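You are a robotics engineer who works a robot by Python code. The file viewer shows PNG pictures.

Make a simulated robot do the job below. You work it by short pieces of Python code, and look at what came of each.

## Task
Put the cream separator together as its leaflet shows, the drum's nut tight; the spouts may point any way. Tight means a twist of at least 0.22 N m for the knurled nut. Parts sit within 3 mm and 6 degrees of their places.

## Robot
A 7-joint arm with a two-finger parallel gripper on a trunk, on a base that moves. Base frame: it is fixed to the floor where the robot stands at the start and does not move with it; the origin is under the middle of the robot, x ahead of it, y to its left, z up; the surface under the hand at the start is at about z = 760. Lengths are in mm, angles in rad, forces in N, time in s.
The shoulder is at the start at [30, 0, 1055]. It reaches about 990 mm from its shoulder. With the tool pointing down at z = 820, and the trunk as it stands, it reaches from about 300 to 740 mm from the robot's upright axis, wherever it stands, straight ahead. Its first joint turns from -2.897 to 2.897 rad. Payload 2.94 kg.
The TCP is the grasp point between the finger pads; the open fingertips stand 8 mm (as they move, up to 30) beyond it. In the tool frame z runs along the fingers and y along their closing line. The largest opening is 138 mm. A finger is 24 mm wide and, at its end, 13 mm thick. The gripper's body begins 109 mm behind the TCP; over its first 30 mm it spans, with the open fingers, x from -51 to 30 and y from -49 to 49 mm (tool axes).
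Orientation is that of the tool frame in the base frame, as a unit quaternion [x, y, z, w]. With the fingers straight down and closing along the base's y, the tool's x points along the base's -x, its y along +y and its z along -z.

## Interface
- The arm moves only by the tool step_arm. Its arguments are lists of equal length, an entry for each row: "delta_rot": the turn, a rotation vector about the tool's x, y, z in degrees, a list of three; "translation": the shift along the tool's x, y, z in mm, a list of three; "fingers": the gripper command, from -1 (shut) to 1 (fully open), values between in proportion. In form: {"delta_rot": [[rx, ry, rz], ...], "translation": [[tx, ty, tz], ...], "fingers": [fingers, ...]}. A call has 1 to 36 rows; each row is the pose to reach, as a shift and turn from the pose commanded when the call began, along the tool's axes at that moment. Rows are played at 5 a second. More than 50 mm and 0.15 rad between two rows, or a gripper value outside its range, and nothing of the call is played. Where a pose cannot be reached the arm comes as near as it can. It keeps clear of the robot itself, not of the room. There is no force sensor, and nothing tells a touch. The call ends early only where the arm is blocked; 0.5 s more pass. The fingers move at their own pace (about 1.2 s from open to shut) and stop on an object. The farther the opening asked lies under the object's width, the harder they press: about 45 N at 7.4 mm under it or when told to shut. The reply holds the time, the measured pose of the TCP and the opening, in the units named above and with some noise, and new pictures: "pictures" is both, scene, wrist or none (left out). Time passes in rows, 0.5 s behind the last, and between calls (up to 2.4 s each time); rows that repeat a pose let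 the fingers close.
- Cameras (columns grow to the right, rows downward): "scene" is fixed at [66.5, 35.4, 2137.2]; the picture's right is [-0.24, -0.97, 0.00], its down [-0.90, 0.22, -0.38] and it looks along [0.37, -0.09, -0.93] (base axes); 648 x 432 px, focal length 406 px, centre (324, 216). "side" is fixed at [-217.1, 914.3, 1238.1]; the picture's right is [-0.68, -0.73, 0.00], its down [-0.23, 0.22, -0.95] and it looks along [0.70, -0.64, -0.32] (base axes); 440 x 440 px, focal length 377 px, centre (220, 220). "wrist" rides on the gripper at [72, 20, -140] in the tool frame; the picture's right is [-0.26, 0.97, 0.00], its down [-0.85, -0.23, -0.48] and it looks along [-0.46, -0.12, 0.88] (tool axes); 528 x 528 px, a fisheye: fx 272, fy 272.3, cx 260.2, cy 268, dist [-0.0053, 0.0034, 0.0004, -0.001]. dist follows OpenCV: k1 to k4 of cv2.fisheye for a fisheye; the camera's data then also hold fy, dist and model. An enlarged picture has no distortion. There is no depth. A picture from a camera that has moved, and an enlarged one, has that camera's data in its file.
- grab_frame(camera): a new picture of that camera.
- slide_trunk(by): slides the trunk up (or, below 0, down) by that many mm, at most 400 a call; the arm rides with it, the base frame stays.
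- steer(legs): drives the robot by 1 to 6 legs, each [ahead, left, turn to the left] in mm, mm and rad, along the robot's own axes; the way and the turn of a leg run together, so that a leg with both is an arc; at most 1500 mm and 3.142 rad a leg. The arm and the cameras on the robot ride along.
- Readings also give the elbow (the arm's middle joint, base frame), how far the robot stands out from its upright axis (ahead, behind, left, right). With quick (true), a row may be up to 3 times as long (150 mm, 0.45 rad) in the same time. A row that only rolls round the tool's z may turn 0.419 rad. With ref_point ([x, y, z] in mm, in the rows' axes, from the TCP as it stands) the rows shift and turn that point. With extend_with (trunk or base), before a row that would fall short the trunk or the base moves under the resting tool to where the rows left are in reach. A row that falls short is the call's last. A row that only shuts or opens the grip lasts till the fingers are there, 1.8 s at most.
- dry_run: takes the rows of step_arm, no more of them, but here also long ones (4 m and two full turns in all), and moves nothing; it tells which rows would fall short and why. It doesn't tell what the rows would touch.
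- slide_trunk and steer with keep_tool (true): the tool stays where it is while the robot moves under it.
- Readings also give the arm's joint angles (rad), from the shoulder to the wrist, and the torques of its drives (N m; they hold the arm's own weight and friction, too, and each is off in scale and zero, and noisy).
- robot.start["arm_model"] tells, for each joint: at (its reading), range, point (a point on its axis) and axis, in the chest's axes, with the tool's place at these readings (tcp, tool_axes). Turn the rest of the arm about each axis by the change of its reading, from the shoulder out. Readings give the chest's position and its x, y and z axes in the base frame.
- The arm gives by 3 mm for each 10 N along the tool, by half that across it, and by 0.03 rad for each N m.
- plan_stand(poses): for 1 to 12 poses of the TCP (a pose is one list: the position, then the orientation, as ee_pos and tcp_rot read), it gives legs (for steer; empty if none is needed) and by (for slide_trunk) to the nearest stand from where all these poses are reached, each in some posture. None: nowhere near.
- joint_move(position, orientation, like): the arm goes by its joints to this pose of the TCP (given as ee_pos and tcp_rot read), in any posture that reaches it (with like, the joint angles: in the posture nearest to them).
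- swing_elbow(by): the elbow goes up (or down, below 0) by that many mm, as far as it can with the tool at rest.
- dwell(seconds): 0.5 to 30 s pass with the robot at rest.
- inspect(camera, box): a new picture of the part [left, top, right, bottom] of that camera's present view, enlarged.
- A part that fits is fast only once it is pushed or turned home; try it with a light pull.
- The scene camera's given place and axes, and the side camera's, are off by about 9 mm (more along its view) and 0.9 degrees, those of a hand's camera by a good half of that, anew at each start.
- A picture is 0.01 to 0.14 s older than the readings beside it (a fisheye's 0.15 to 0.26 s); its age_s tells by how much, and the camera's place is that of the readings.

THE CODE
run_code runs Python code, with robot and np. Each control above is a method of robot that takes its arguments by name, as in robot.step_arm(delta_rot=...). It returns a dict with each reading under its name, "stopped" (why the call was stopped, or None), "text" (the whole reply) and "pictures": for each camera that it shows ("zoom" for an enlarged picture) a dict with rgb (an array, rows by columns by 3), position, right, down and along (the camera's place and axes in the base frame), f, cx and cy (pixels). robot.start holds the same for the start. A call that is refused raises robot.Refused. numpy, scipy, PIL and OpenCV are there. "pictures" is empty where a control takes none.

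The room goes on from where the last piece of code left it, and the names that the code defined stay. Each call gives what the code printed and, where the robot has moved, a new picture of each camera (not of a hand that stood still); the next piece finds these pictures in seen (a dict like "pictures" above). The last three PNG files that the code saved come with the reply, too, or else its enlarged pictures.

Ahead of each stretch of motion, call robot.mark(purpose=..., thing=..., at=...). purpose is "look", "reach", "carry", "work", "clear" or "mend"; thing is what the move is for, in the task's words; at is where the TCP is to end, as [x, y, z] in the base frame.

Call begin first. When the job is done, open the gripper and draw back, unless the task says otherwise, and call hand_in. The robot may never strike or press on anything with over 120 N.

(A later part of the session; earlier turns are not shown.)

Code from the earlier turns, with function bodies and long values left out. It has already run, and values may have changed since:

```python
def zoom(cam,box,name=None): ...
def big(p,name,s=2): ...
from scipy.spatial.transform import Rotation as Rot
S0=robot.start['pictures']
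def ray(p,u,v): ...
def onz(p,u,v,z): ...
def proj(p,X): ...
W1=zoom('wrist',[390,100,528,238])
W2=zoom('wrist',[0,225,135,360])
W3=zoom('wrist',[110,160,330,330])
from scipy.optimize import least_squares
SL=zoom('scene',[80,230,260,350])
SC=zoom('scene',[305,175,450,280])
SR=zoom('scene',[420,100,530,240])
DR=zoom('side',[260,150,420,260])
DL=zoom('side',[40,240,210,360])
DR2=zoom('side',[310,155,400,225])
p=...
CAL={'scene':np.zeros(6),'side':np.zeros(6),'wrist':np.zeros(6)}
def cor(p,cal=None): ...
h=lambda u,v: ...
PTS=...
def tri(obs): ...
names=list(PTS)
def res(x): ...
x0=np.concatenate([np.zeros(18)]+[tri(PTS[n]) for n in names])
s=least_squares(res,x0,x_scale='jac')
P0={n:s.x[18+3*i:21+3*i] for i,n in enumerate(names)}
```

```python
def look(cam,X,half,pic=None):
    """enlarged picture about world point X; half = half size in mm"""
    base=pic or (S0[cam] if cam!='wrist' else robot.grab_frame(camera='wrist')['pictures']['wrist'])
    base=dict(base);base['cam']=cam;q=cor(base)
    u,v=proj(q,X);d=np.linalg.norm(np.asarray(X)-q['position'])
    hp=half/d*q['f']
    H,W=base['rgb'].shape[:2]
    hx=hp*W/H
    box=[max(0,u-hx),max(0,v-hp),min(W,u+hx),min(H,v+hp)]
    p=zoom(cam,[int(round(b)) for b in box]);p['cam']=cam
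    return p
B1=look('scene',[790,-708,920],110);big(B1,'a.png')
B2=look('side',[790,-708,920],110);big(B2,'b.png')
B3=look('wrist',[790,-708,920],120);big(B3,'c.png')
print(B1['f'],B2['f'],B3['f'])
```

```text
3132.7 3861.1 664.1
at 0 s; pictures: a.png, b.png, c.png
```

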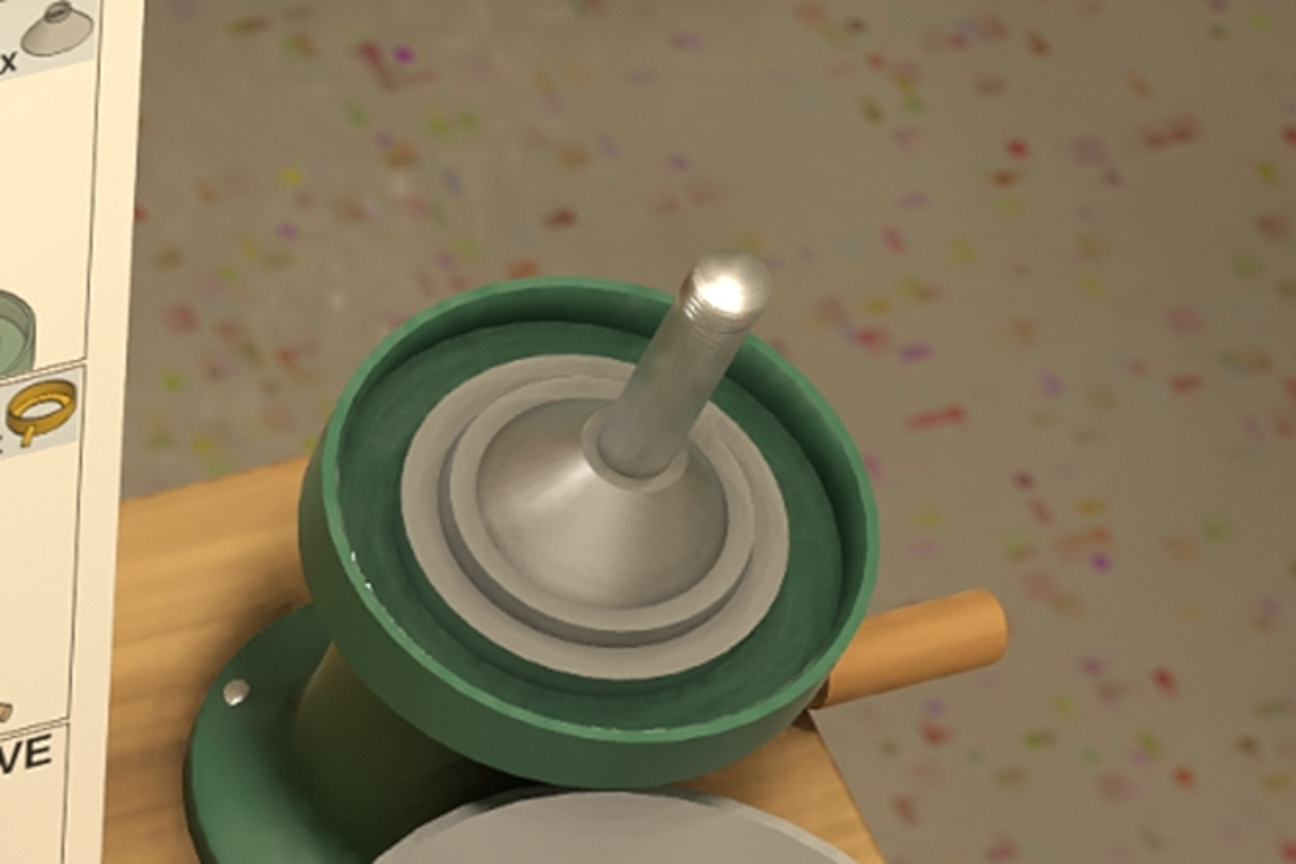

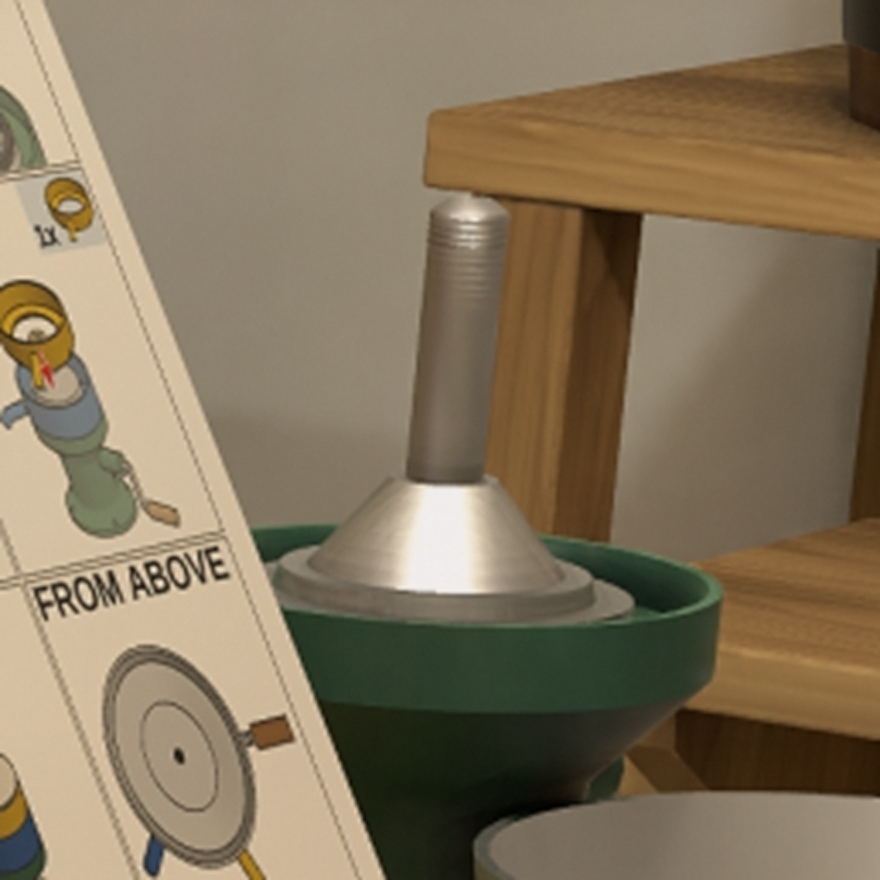

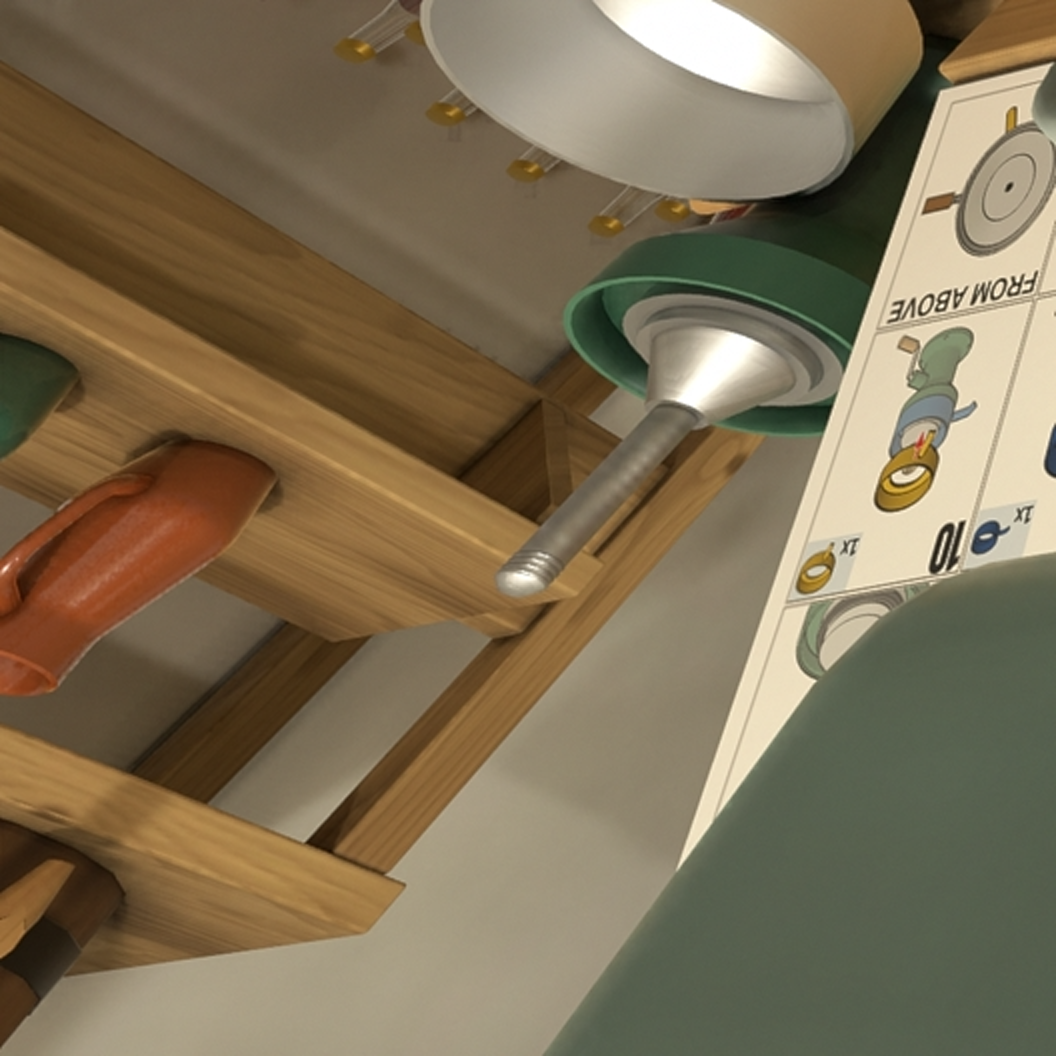

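```python
def rz(p,U,V,xy,s=2):
    q=cor(p);d=ray(q,U/s,V/s);o=q['position']
    t=((np.array(xy[:2])-o[:2])@d[:2])/(d[:2]@d[:2]);X=o+t*d
    n=np.array([d[1],-d[0]])/np.hypot(*d[:2])
    return round(float((X[:2]-xy[:2])@n),1),round(float(X[2]),1)
ax=P0['spindle']
for n,uv in dict(sl=(420,350),sr=(497,350),tip=(470,193),tipl=(431,212),tipr=(510,212),cl=(390,478),cr=(497,480),cbl=(308,562),cbr=(565,570),boss=(593,577),fl=(635,602),rim=(722,590),rimb=(716,672)).items(): print(n,rz(B2,*uv,ax))
E1=look('side',P0['disc1']-[0,0,15],55);big(E1,'a.png')
E2=look('side',P0['ring'],70);big(E2,'b.png')
E3=look('side',(P0['red']+P0['nut'])/2,90);big(E3,'c.png')
```

```text
sl (-8.1, 940.7)
sr (9.5, 941.4)
tip (0.2, 978.1)
tipl (-8.3, 973.3)
tipr (9.6, 974.0)
cl (-12.4, 909.9)
cr (12.2, 910.6)
cbl (-29.7, 888.8)
cbr (29.6, 889.9)
boss (36.1, 888.6)
fl (46.2, 883.2)
rim (65.6, 887.3)
rimb (66.1, 867.6)
at 0 s; pictures: a.png, b.png, c.png
```

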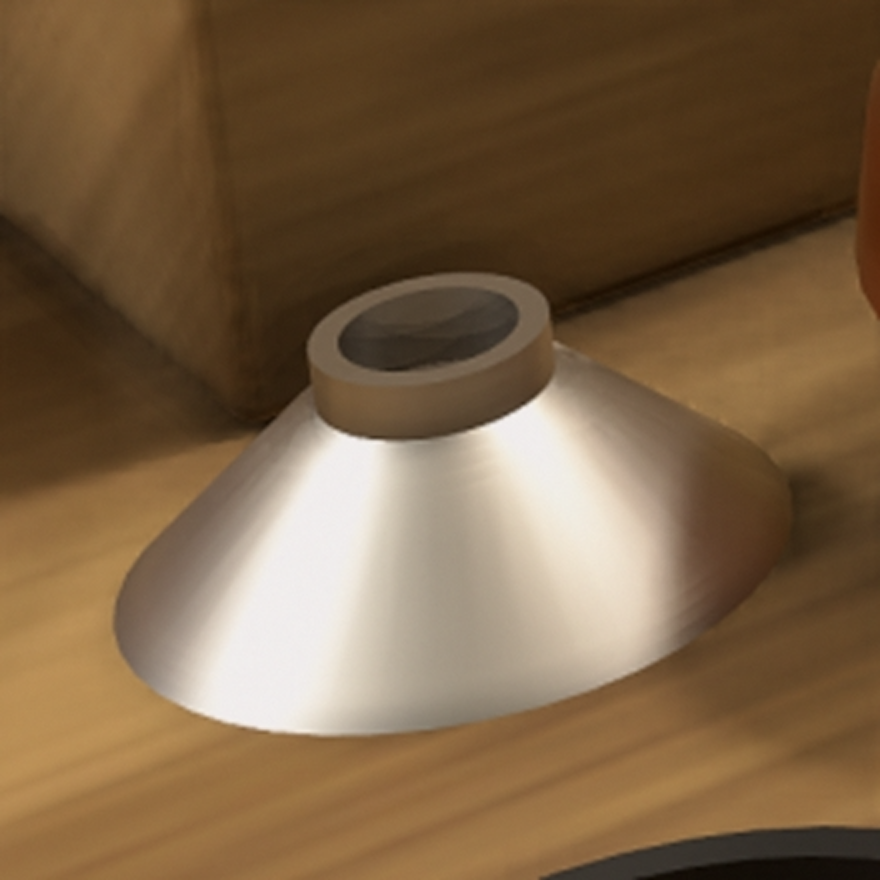

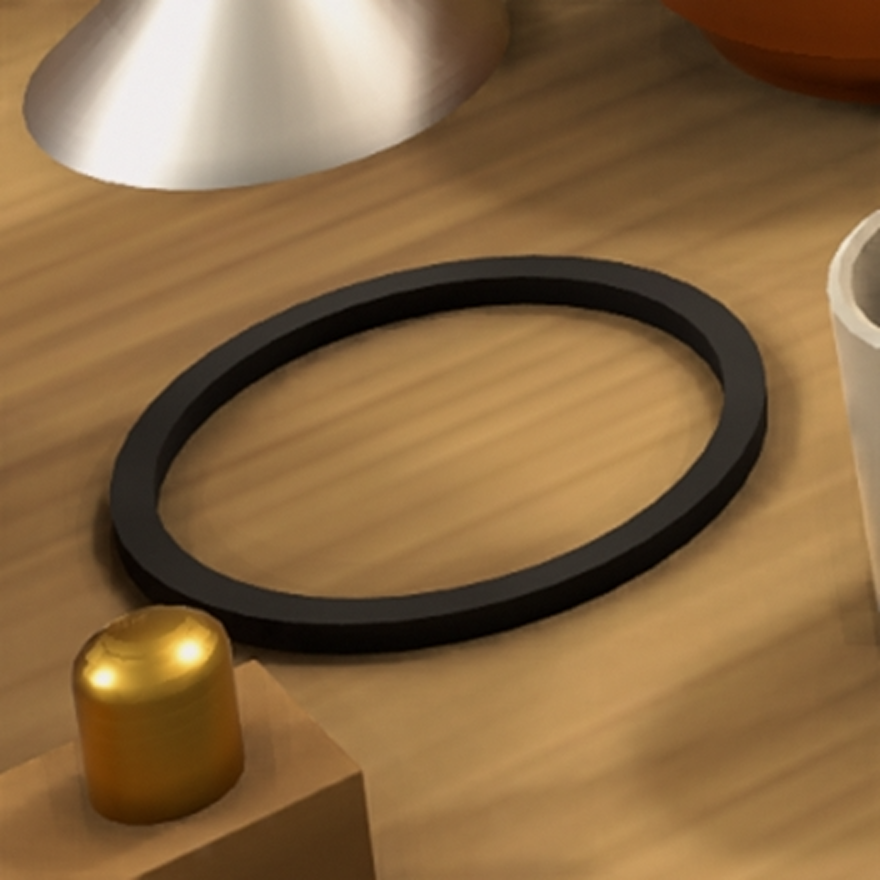

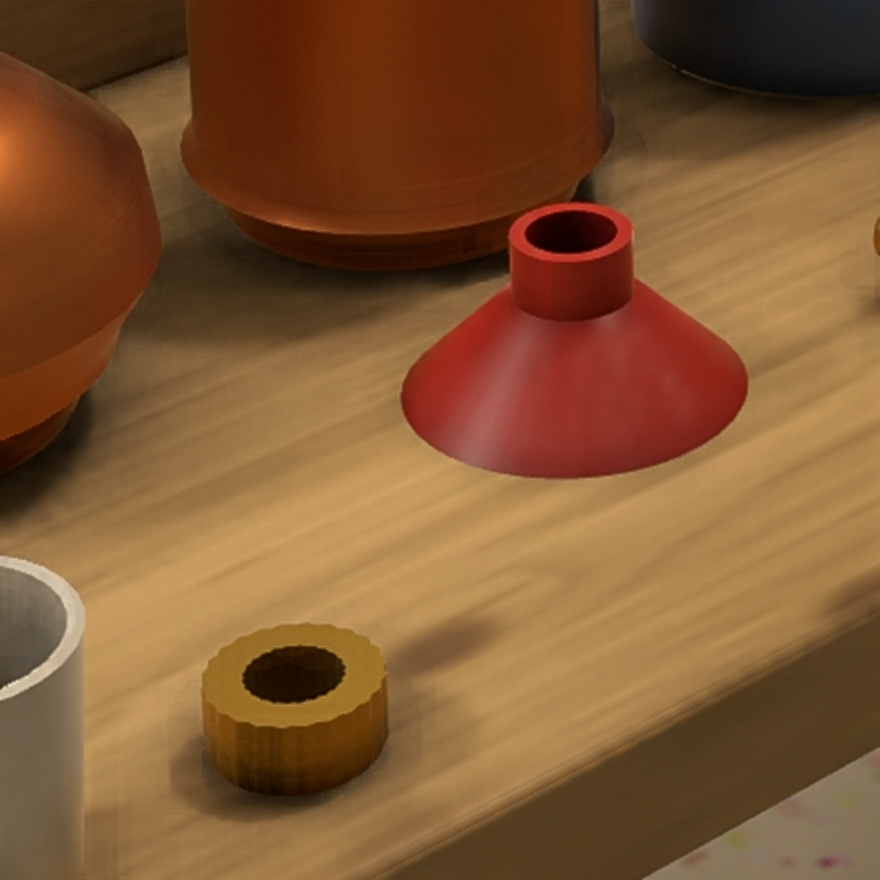

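```python
def show(p,xy,d):
    print({n:rz(p,*uv,xy) for n,uv in d.items()})
show(E1,P0['disc1'],dict(nl=(307,353),nr=(551,308),nbl=(315,405),nbr=(554,362),il=(338,345),ir=(519,312),bl=(115,625),br=(792,505)))
show(E2,P0['ring'],dict(l=(110,503),r=(766,385),lb=(114,535),rb=(768,415),il=(158,490),ir=(722,398)))
show(E3,P0['red'],dict(nl=(509,238),nr=(633,228),nbl=(512,295),nbr=(633,287),il=(525,236),ir=(618,229),bl=(401,398),br=(748,382)))
show(E3,P0['nut'],dict(l=(201,682),r=(387,668),lb=(204,745),rb=(388,730),il=(243,678),ir=(346,670)))
F1=look('side',P0['hood']-[0,0,35],75);big(F1,'a.png')
F2=look('side',P0['white']-[0,0,20],100);big(F2,'b.png')
F3=look('side',[575,-230,780],140);big(F3,'c.png')
```

```text
{'nl': (-13.1, 791.4), 'nr': (13.3, 791.3), 'nbl': (-13.0, 784.7), 'nbr': (12.9, 784.4), 'il': (-9.7, 791.6), 'ir': (9.8, 791.5), 'bl': (-37.0, 762.6), 'br': (36.8, 760.8)}
{'l': (-43.8, 767.8), 'r': (45.1, 764.4), 'lb': (-43.9, 762.6), 'rb': (44.9, 759.4), 'il': (-37.5, 767.8), 'ir': (38.8, 763.4)}
{'nl': (-13.3, 795.8), 'nr': (12.8, 796.6), 'nbl': (-13.2, 782.3), 'nbr': (12.4, 782.6), 'il': (-9.9, 796.0), 'ir': (9.6, 796.5), 'bl': (-37.4, 760.0), 'br': (36.4, 759.2)}
{'l': (-16.7, 775.6), 'r': (17.1, 774.5), 'lb': (-16.9, 762.2), 'rb': (16.7, 761.2), 'il': (-9.1, 775.3), 'ir': (9.7, 774.7)}
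at 0 s; pictures: a.png, b.png, c.png
```

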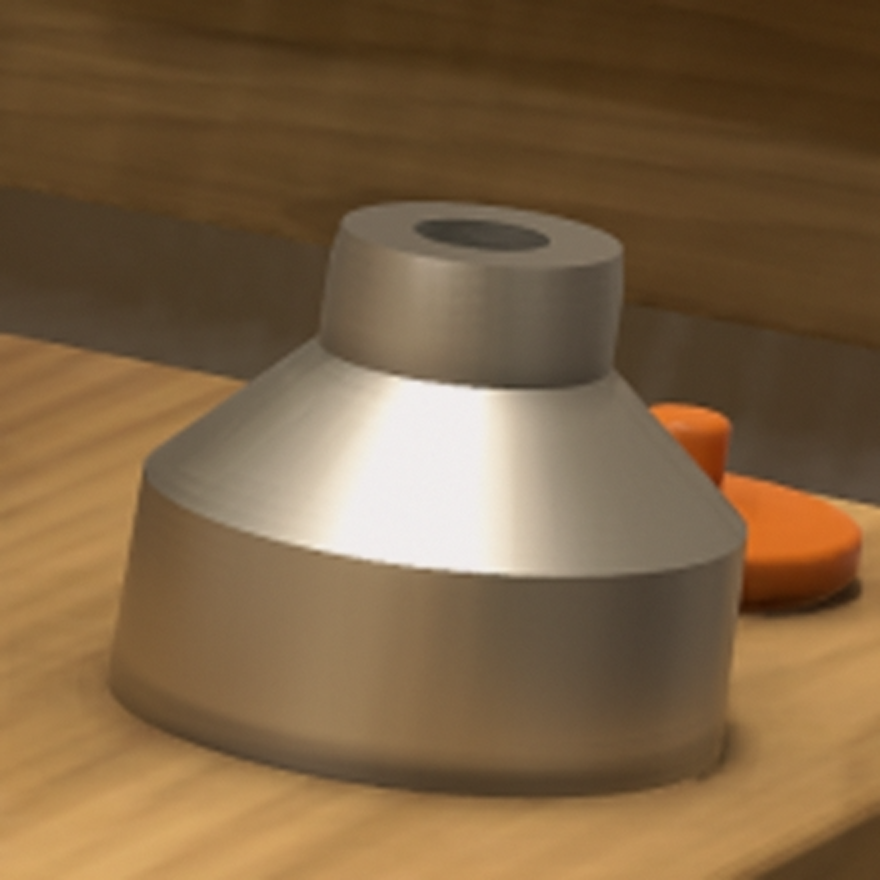

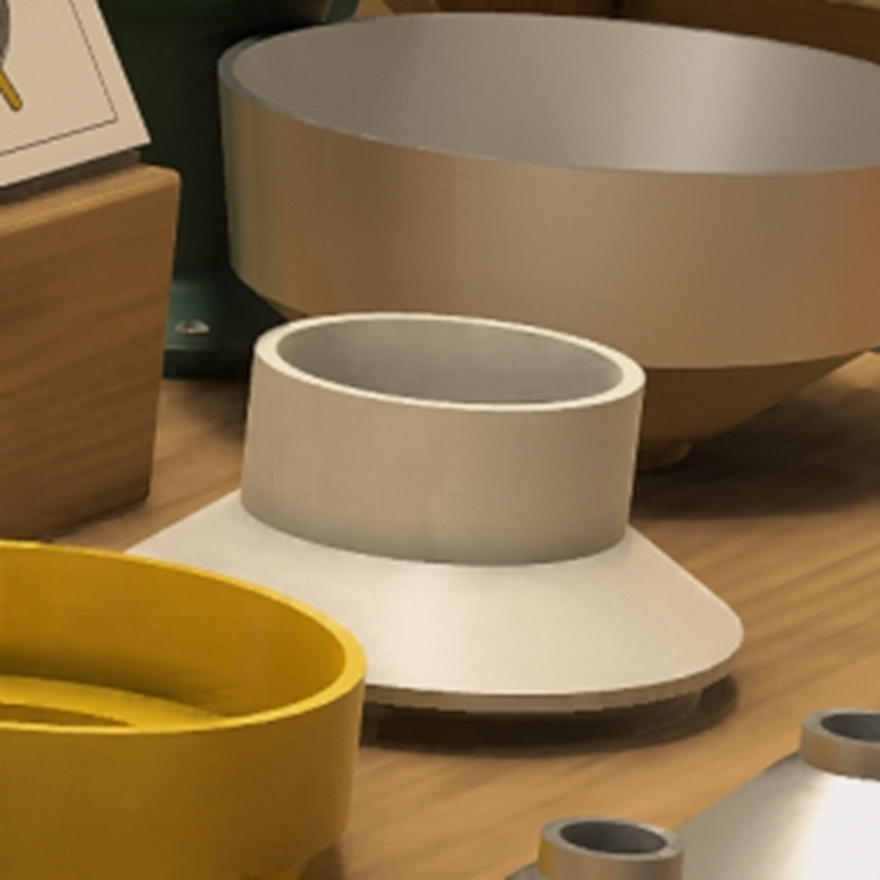

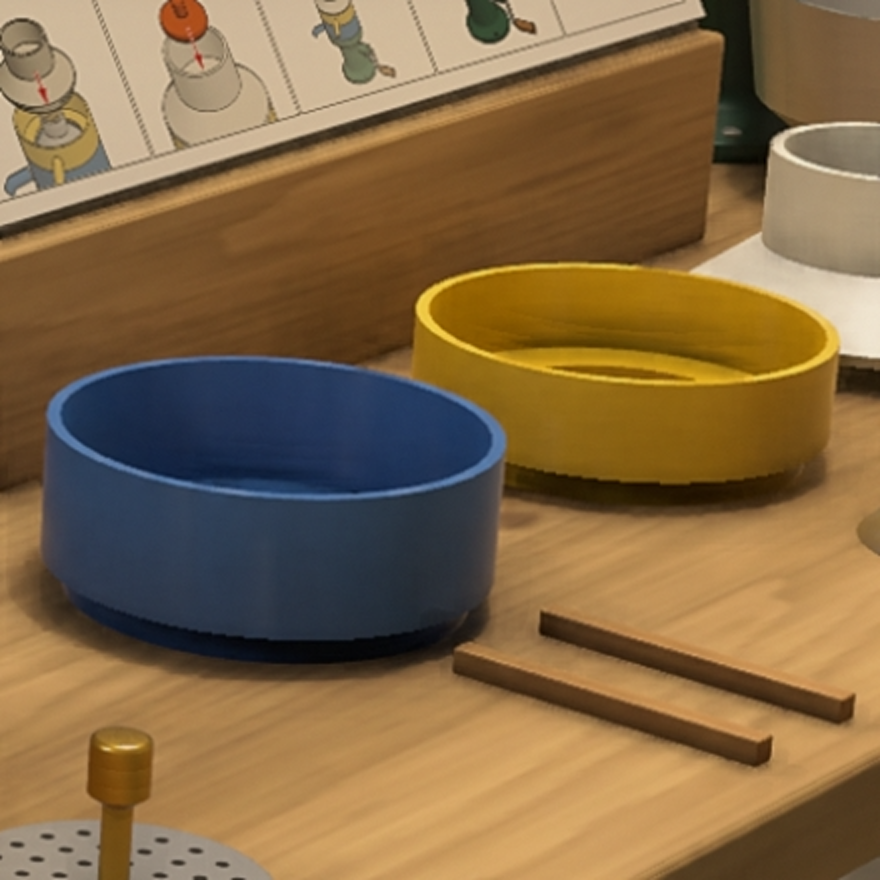

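```python
show(F1,P0['hood'],dict(nl=(342,222),nr=(623,248),nbl=(322,342),nbr=(613,368),il=(413,227),ir=(550,239),sl=(143,465),sr=(746,530),bl=(110,690),br=(725,745)))
show(F2,P0['white'],dict(nl=(255,347),nr=(646,378),nbl=(240,497),nbr=(629,530),il=(277,349),ir=(623,376),sr=(743,630),srb=(741,648),br=(700,700)))
G1=zoom('wrist',[95,265,185,355]);G1['cam']='wrist';big(G1,'a.png')
G2=zoom('wrist',[360,210,450,300]);G2['cam']='wrist';big(G2,'b.png')
G3=zoom('side',[245,75,335,165]);G3['cam']='side';big(G3,'c.png')
```

```text
{'nl': (-19.7, 829.8), 'nr': (20.4, 829.9), 'nbl': (-20.3, 810.5), 'nbr': (21.4, 810.9), 'il': (-9.5, 830.1), 'ir': (10.0, 830.2), 'sl': (-43.7, 788.0), 'sr': (43.3, 787.7), 'bl': (-44.2, 750.9), 'br': (44.8, 753.2)}
{'nl': (-40.0, 822.4), 'nr': (40.5, 822.2), 'nbl': (-40.2, 788.6), 'nbr': (40.5, 788.4), 'il': (-35.4, 822.3), 'ir': (35.9, 822.2), 'sr': (65.8, 768.8), 'srb': (65.8, 764.8), 'br': (58.7, 752.2)}
at 0 s; pictures: a.png, b.png, c.png
```

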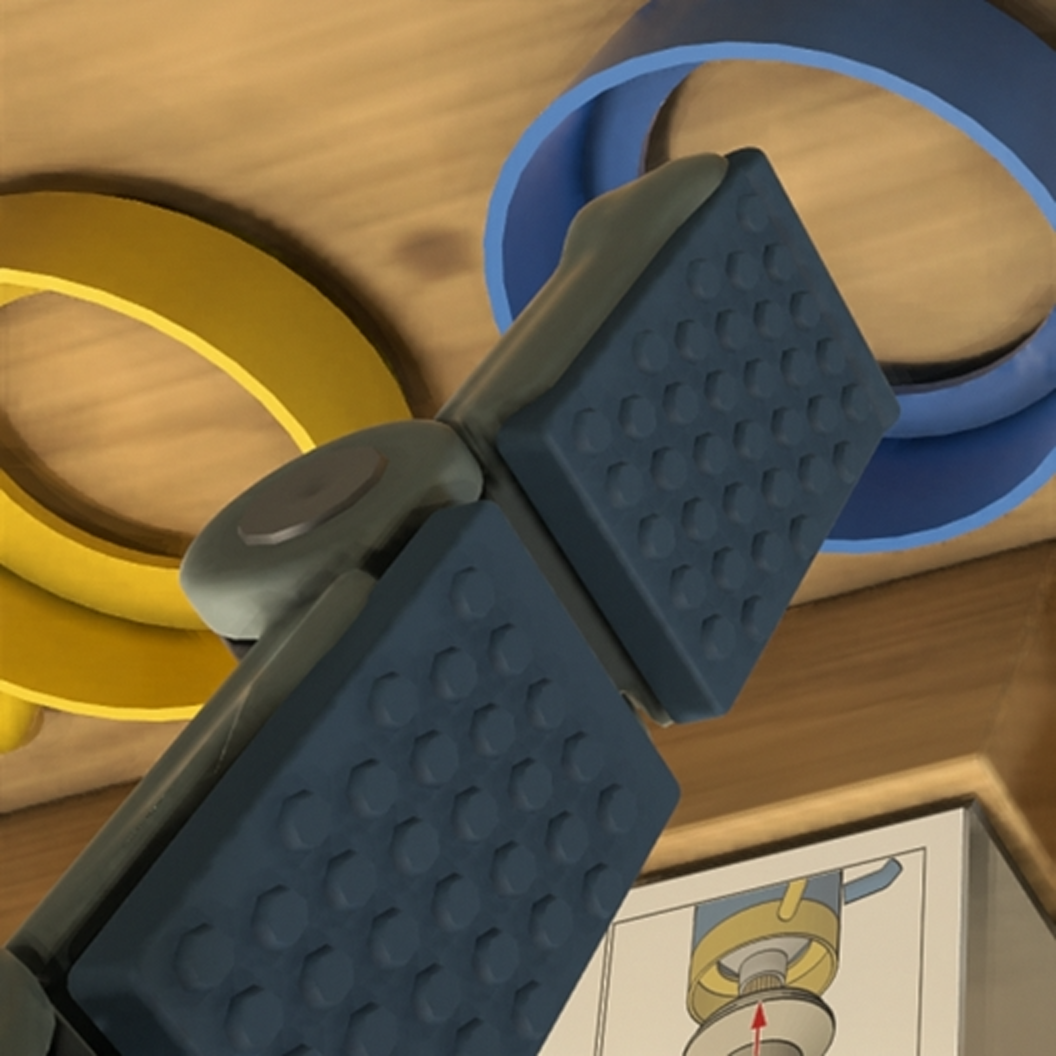

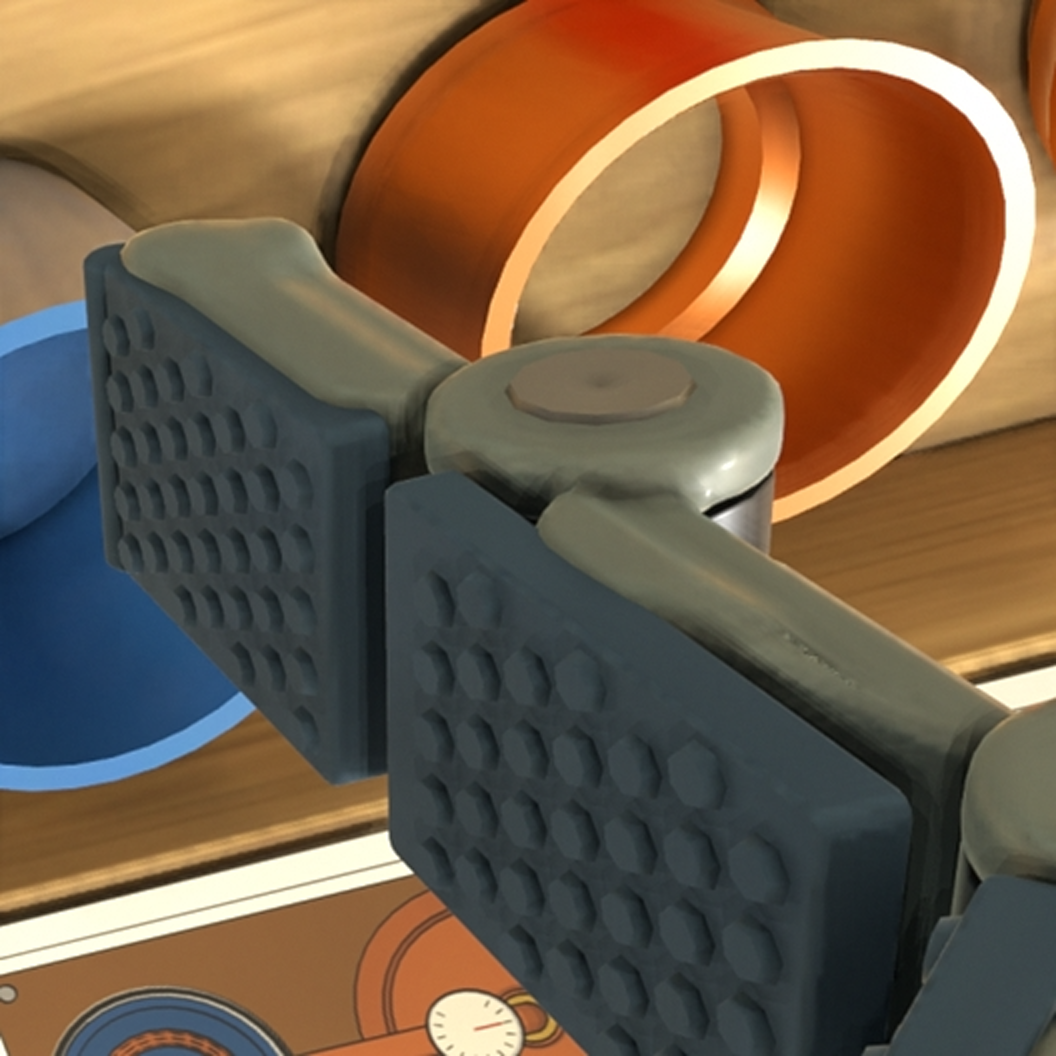

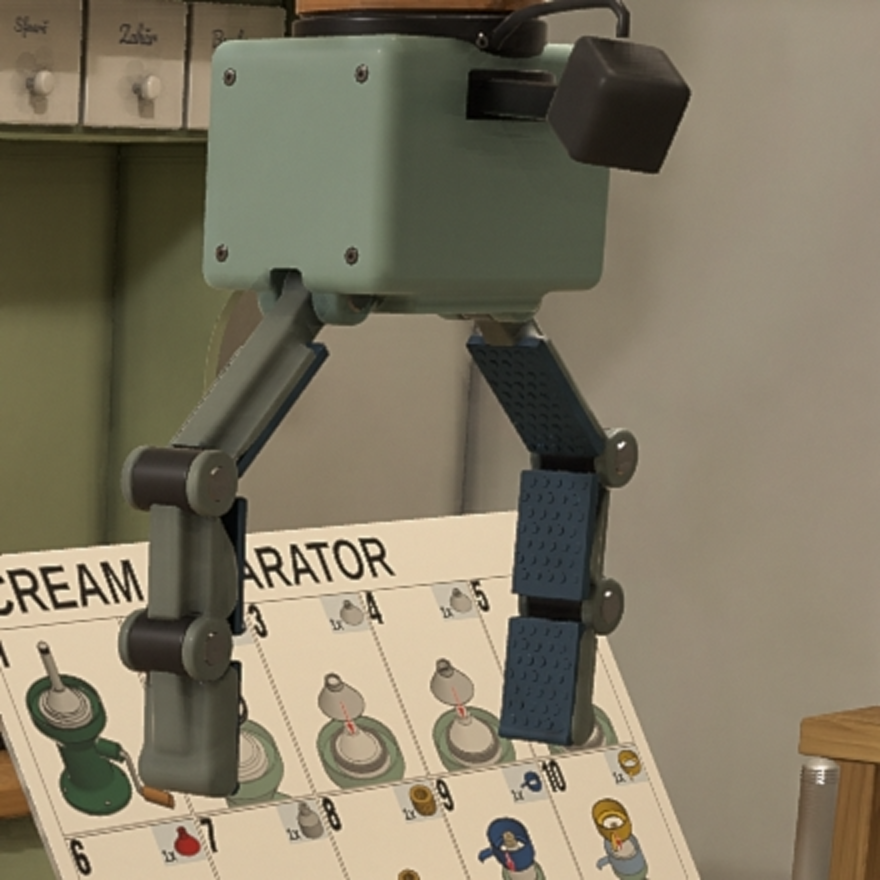

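```python
ST=robot.start
def pose(r): return np.array(r['ee_pos'],float),Rot.from_quat(r['tcp_rot'])
p0,R0=pose(ST)
def ony(p,U,V,y,P=p0,R=R0,s=2):
    q=cor(p);d=R.inv().apply(ray(q,U/s,V/s));o=R.inv().apply(q['position']-P)
    return (o+d*(y-o[1])/d[1]).round(1)
for uv in [(762,150),(899,410),(545,440),(725,712)]: print(ony(G1,*uv,-69))
for uv in [(85,262),(106,562),(325,440),(332,782)]: print(ony(G2,*uv,69))
for uv in [(500,738),(572,743),(510,620),(582,625)]: print(ony(G3,*uv,-69))
print(tri([(G1,h(315,492)),(G3,h(612,605))])-p0, tri([(G2,h(602,382)),(G3,h(215,655))])-p0)
w=S0['wrist'];print(R0.inv().apply(w['position']-p0),R0.inv().apply(w['right']),R0.inv().apply(w['down']),R0.inv().apply(w['along']))
for i in range(5):
    r=robot.grab_frame(camera='wrist');print(r.keys() if i==0 else '',r.get('ee_pos'),r['pictures']['wrist']['position'],r['pictures']['wrist']['along'])
```

```text
[ 12.  -69.    9.4]
[-11.5 -69.    9.1]
[ 12.5 -69.  -25.8]
[-10.1 -69.  -25.1]
[14.  69.   3.2]
[-9.1 69.   3.6]
[ 15.5  69.  -30.7]
[ -6.5  69.  -30.6]
[ -8.3 -69.   10.9]
[ 16.3 -69.    9.8]
[ -7.4 -69.  -22.1]
[ 17.  -69.  -22.6]
[-14.20922157 -84.09877186  26.70863366] [-14.52781834  83.78547999  26.91496608]
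[  74.4   19.4 -139.4] [-0.262   0.9651  0.001 ] [-0.8487 -0.2299 -0.4762] [-0.4594 -0.1256  0.8794]
dict_keys(['stopped', 'text', 'taken', 'pictures']) None [ 342.8  135.8 1242.4] [ 0.4594 -0.1256 -0.8794]
 None [ 342.8  135.8 1242.4] [ 0.4594 -0.1256 -0.8794]
 None [ 342.8  135.8 1242.4] [ 0.4594 -0.1256 -0.8794]
 None [ 342.8  135.8 1242.4] [ 0.4594 -0.1256 -0.8794]
 None [ 342.8  135.8 1242.4] [ 0.4594 -0.1256 -0.8794]
at 0 s; pictures: none, as the robot has not moved
```

```python
for p in (B1,B2,B3): pass
PTS['spindle']=[(B1,h(728,287)),(B2,h(470.5,211)),(B3,h(523,581))]
PTS['cone']=[(B1,h(634,446)),(B2,h(444,480))]
PTS['disc1']=[(SL,h(233,261)),(E1,h(429,329))]
names=list(PTS)
FING=[(G1,h(762,150),1,-1,0),(G1,h(899,410),-1,-1,0),(G1,h(545,440),1,-1,1),(G1,h(725,712),-1,-1,1),
      (G2,h(85,262),1,1,0),(G2,h(106,562),-1,1,0),(G2,h(325,440),1,1,1),(G2,h(332,782),-1,1,1),
      (G3,h(500,738),-1,-1,0),(G3,h(572,743),1,-1,0)]
HING=[(G1,h(315,492),-1),(G3,h(612,605),-1),(G2,h(602,382),1),(G3,h(215,655),1)]
def res(x):
    cal={c:x[6*i:6*i+6] for i,c in enumerate(['scene','side','wrist'])}
    r=[];P={}
    f=x[-8:] # half width, half opening, tip z, base z, hinge x,y,z
    for i,n in enumerate(names):
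        X=x[18+3*i:21+3*i];P[n]=X
        for p,uv in PTS[n]: r+=list((proj(cor(p,cal),X)-uv)/(0.6*max(1,p['f']/2000)))
    for p,uv,sx,sy,k in FING:
        r+=list((proj(cor(p,cal),p0+R0.apply([sx*f[0],sy*f[1],f[2+k]]))-uv)/(2.5 if p['cam']=='wrist' else 1))
    for p,uv,sy in HING:
        r+=list((proj(cor(p,cal),p0+R0.apply([f[4],sy*f[5],f[6]]))-uv)/(2.5 if p['cam']=='wrist' else 1))
    r+=[(f[0]-11.5)/.5,(f[1]-69)/.7,(f[2]-8)/.7,f[7]]
    r+=[(P['disc1'][2]-P['disc2'][2])/.4,(P['disc3'][2]-P['disc2'][2])/.4,*((P['spindle'][:2]-P['cone'][:2])/.4)]
    for c,s in (('scene',1),('side',1),('wrist',.55)):
        r+=list(cal[c][:3]/(0.010*s))+list(cal[c][3:]/(7*s))
    return np.array(r)
x0=np.concatenate([CAL['scene'],CAL['side'],CAL['wrist']]+[tri(PTS[n]) for n in names]+[[11.5,69,8,-26,14,84,-27,0]])
s=least_squares(res,x0,x_scale='jac')
print(np.round(s.fun,1))
for i,c in enumerate(['scene','side','wrist']): CAL[c]=s.x[6*i:6*i+6];print(c,np.degrees(CAL[c][:3]).round(2),CAL[c][3:].round(1))
P0={n:s.x[18+3*i:21+3*i] for i,n in enumerate(names)}
cov=np.linalg.inv(s.jac.T@s.jac);sd=np.sqrt(np.diag(cov))
for i,n in enumerate(names): print(n,P0[n].round(1),sd[18+3*i:21+3*i].round(1))
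print(s.x[-8:])
```

```text
[ 0.5  0.  -0.2  0.1  0.5  0.1  0.1 -0.2  0.5  0.4  0.8  0.5  0.7  0.2
 -0.3  0.1 -0.4 -1.2  0.5  0.5  0.1 -0.8 -0.7  0.4  0.5  0.  -0.2  0.9
 -0.5  0.3 -0.2 -0.5 -0.9 -0.2  0.2  0.8 -0.5 -0.1 -0.2  0.5  0.3  1.2
 -0.4 -0.1 -0.   1.  -0.3  0.4  0.9  0.5  0.4  1.6 -0.5 -0.1  0.5  0.5
 -0.1  0.8  0.5  0.6 -0.6 -0.2  0.1 -2.  -0.   0.8 -0.8 -1.4  0.1 -0.3
  0.6 -0.1  0.8 -0.2  0.7 -0.1  0.1 -0.8 -1.3 -0.4  0.6 -0.1  1.6  0.1
  1.5 -0.7 -0.3 -0.6 -0.7 -0.6 -0.6  0.5 -0.9  1.   0.2 -1.1 -1.   0.2
 -1.  -0.8  1.2 -1.1  0.8  1.6  1.  -1.4  1.2 -2.5 -1.2  1.2 -0.8  1.8
  0.8 -1.3 -1.5  0.7 -0.3  0.2 -0.   1.9 -0.2 -0.1 -0.1 -1.5  0.1  1.5
  0.1  0.   0.3 -0.1 -0.4  0.7 -0.3  0.8 -0.4 -0.1 -1.5  0.4  0.5 -0.9
 -1.2 -0.2 -0.3  0.8  0.8  0.   0.2  0.  -0.  -0.3]
scene [-0.16  0.45 -0.21] [ -0.4 -10.8   2.9]
side [ 0.26 -0.54 -0.69] [-1.7 -2.2  5.9]
wrist [0.26 0.   0.08] [ 0.2 -0.1 -1.1]
nut [388.4 538.8 774.9] [1.4 1.9 1.9]
red [458.9 421.4 796.8] [1.3 1.4 1.8]
disc1 [596.  633.  789.7] [1.8 2.3 1.8]
cup [386.9 610.1 815.6] [1.4 2.2 1.7]
ring [473.2 658.2 764. ] [1.6 2.4 1.9]
copper [549.  536.7 872.8] [1.4 1.9 1.5]
disc2 [ 447.5 -334.3  789.6] [1.2 2.1 1.8]
disc3 [ 449.5 -435.6  789.6] [1.3 2.6 1.8]
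white [ 581.9 -493.9  827.2] [1.5 2.9 2. ]
hood [ 466.4 -650.   836.3] [1.5 3.6 1.8]
bowl [ 658.7 -682.4  843.9] [2.  4.  2.2]
spindle [ 791.2 -704.7  976. ] [2.4 4.1 2.1]
s1 [ 488.7 -126.3  765. ] [1.3 1.3 2. ]
s2 [ 394.7 -129.1  764.8] [1.2 1.3 2. ]
s3 [ 491.4 -171.1  762.8] [1.3 1.5 2.1]
s4 [ 396.5 -173.6  764.6] [1.2 1.5 2. ]
cone [ 791.3 -705.   913.2] [2.4 4.1 2.4]
[ 11.57394613  70.02860078   8.04710645 -25.75283513  12.89302231
  83.41986538 -28.41397689   0.        ]
at 0 s; pictures: none, as the robot has not moved
```

```python
for k in S0: S0[k]['cam']=k
def Z(p,U,V,z,s=1): return onz(cor(p),U/s,V/s,z).round(1)
print('edge',Z(SR,486,383,760),Z(SC,648,292,760),Z(SC,120,430,760),Z(SL,1296,520,760,2),Z(SL,90,862,760,2))
print('right edge',Z(SR,352,120,760))
L1=zoom('scene',[310,75,450,200]);L1['cam']='scene'
print('leaflet BR',tri([(L1,(521,298)),(DR,h(360,349))]),'TR',tri([(L1,(534,16)),(DR,h(222,12))]))
print('leaflet BL',tri([(L1,(139,393)),(DR,h(35,443))]))
C1=zoom('scene',[0,200,150,380]);C1['cam']='scene'
print('cake',Z(C1,408,490,800,2),Z(C1,243,485,860,2),'block',Z(C1,458,668,760,2),Z(C1,430,622,790,2))
print(robot.plan_stand(poses=[[791,-705,880,0,1,0,0],[791,-705,1090,0,1,0,0]])['text'])
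print(robot.plan_stand(poses=[[473,658,780,0,1,0,0],[596,633,800,0,1,0,0]])['text'])
p=zoom('scene',[240,300,440,432]);big(p,'a.png')
p=zoom('side',[200,220,440,440]);big(p,'b.png')
p=zoom('scene',[400,180,560,310]);big(p,'c.png')
```

```text
edge [ 409.7 -826.6  760. ] [ 393.  -543.2  760. ] [384.2 -69.  760. ] [363.4 172.1 760. ] [342.2 722.4 760. ]
right edge [ 787.4 -811.6  760. ]
leaflet BR [ 697.53803382 -555.95945273  842.68039083] TR [ 854.44384639 -551.41654747 1101.24216176]
leaflet BL [ 682.90033951 -136.70133222  844.66862965]
cake [491.3 721.1 800. ] [501.5 793.6 860. ] block [373.3 712.2 760. ] [401.4 714.4 790. ]
legs: [[525.0, -1125.0, 0.0]]
by: 0.0
legs: [[0.0, 525.0, 0.0]]
by: 0.0
at 0 s; pictures: scene, wrist, side, a.png, b.png, c.png
```

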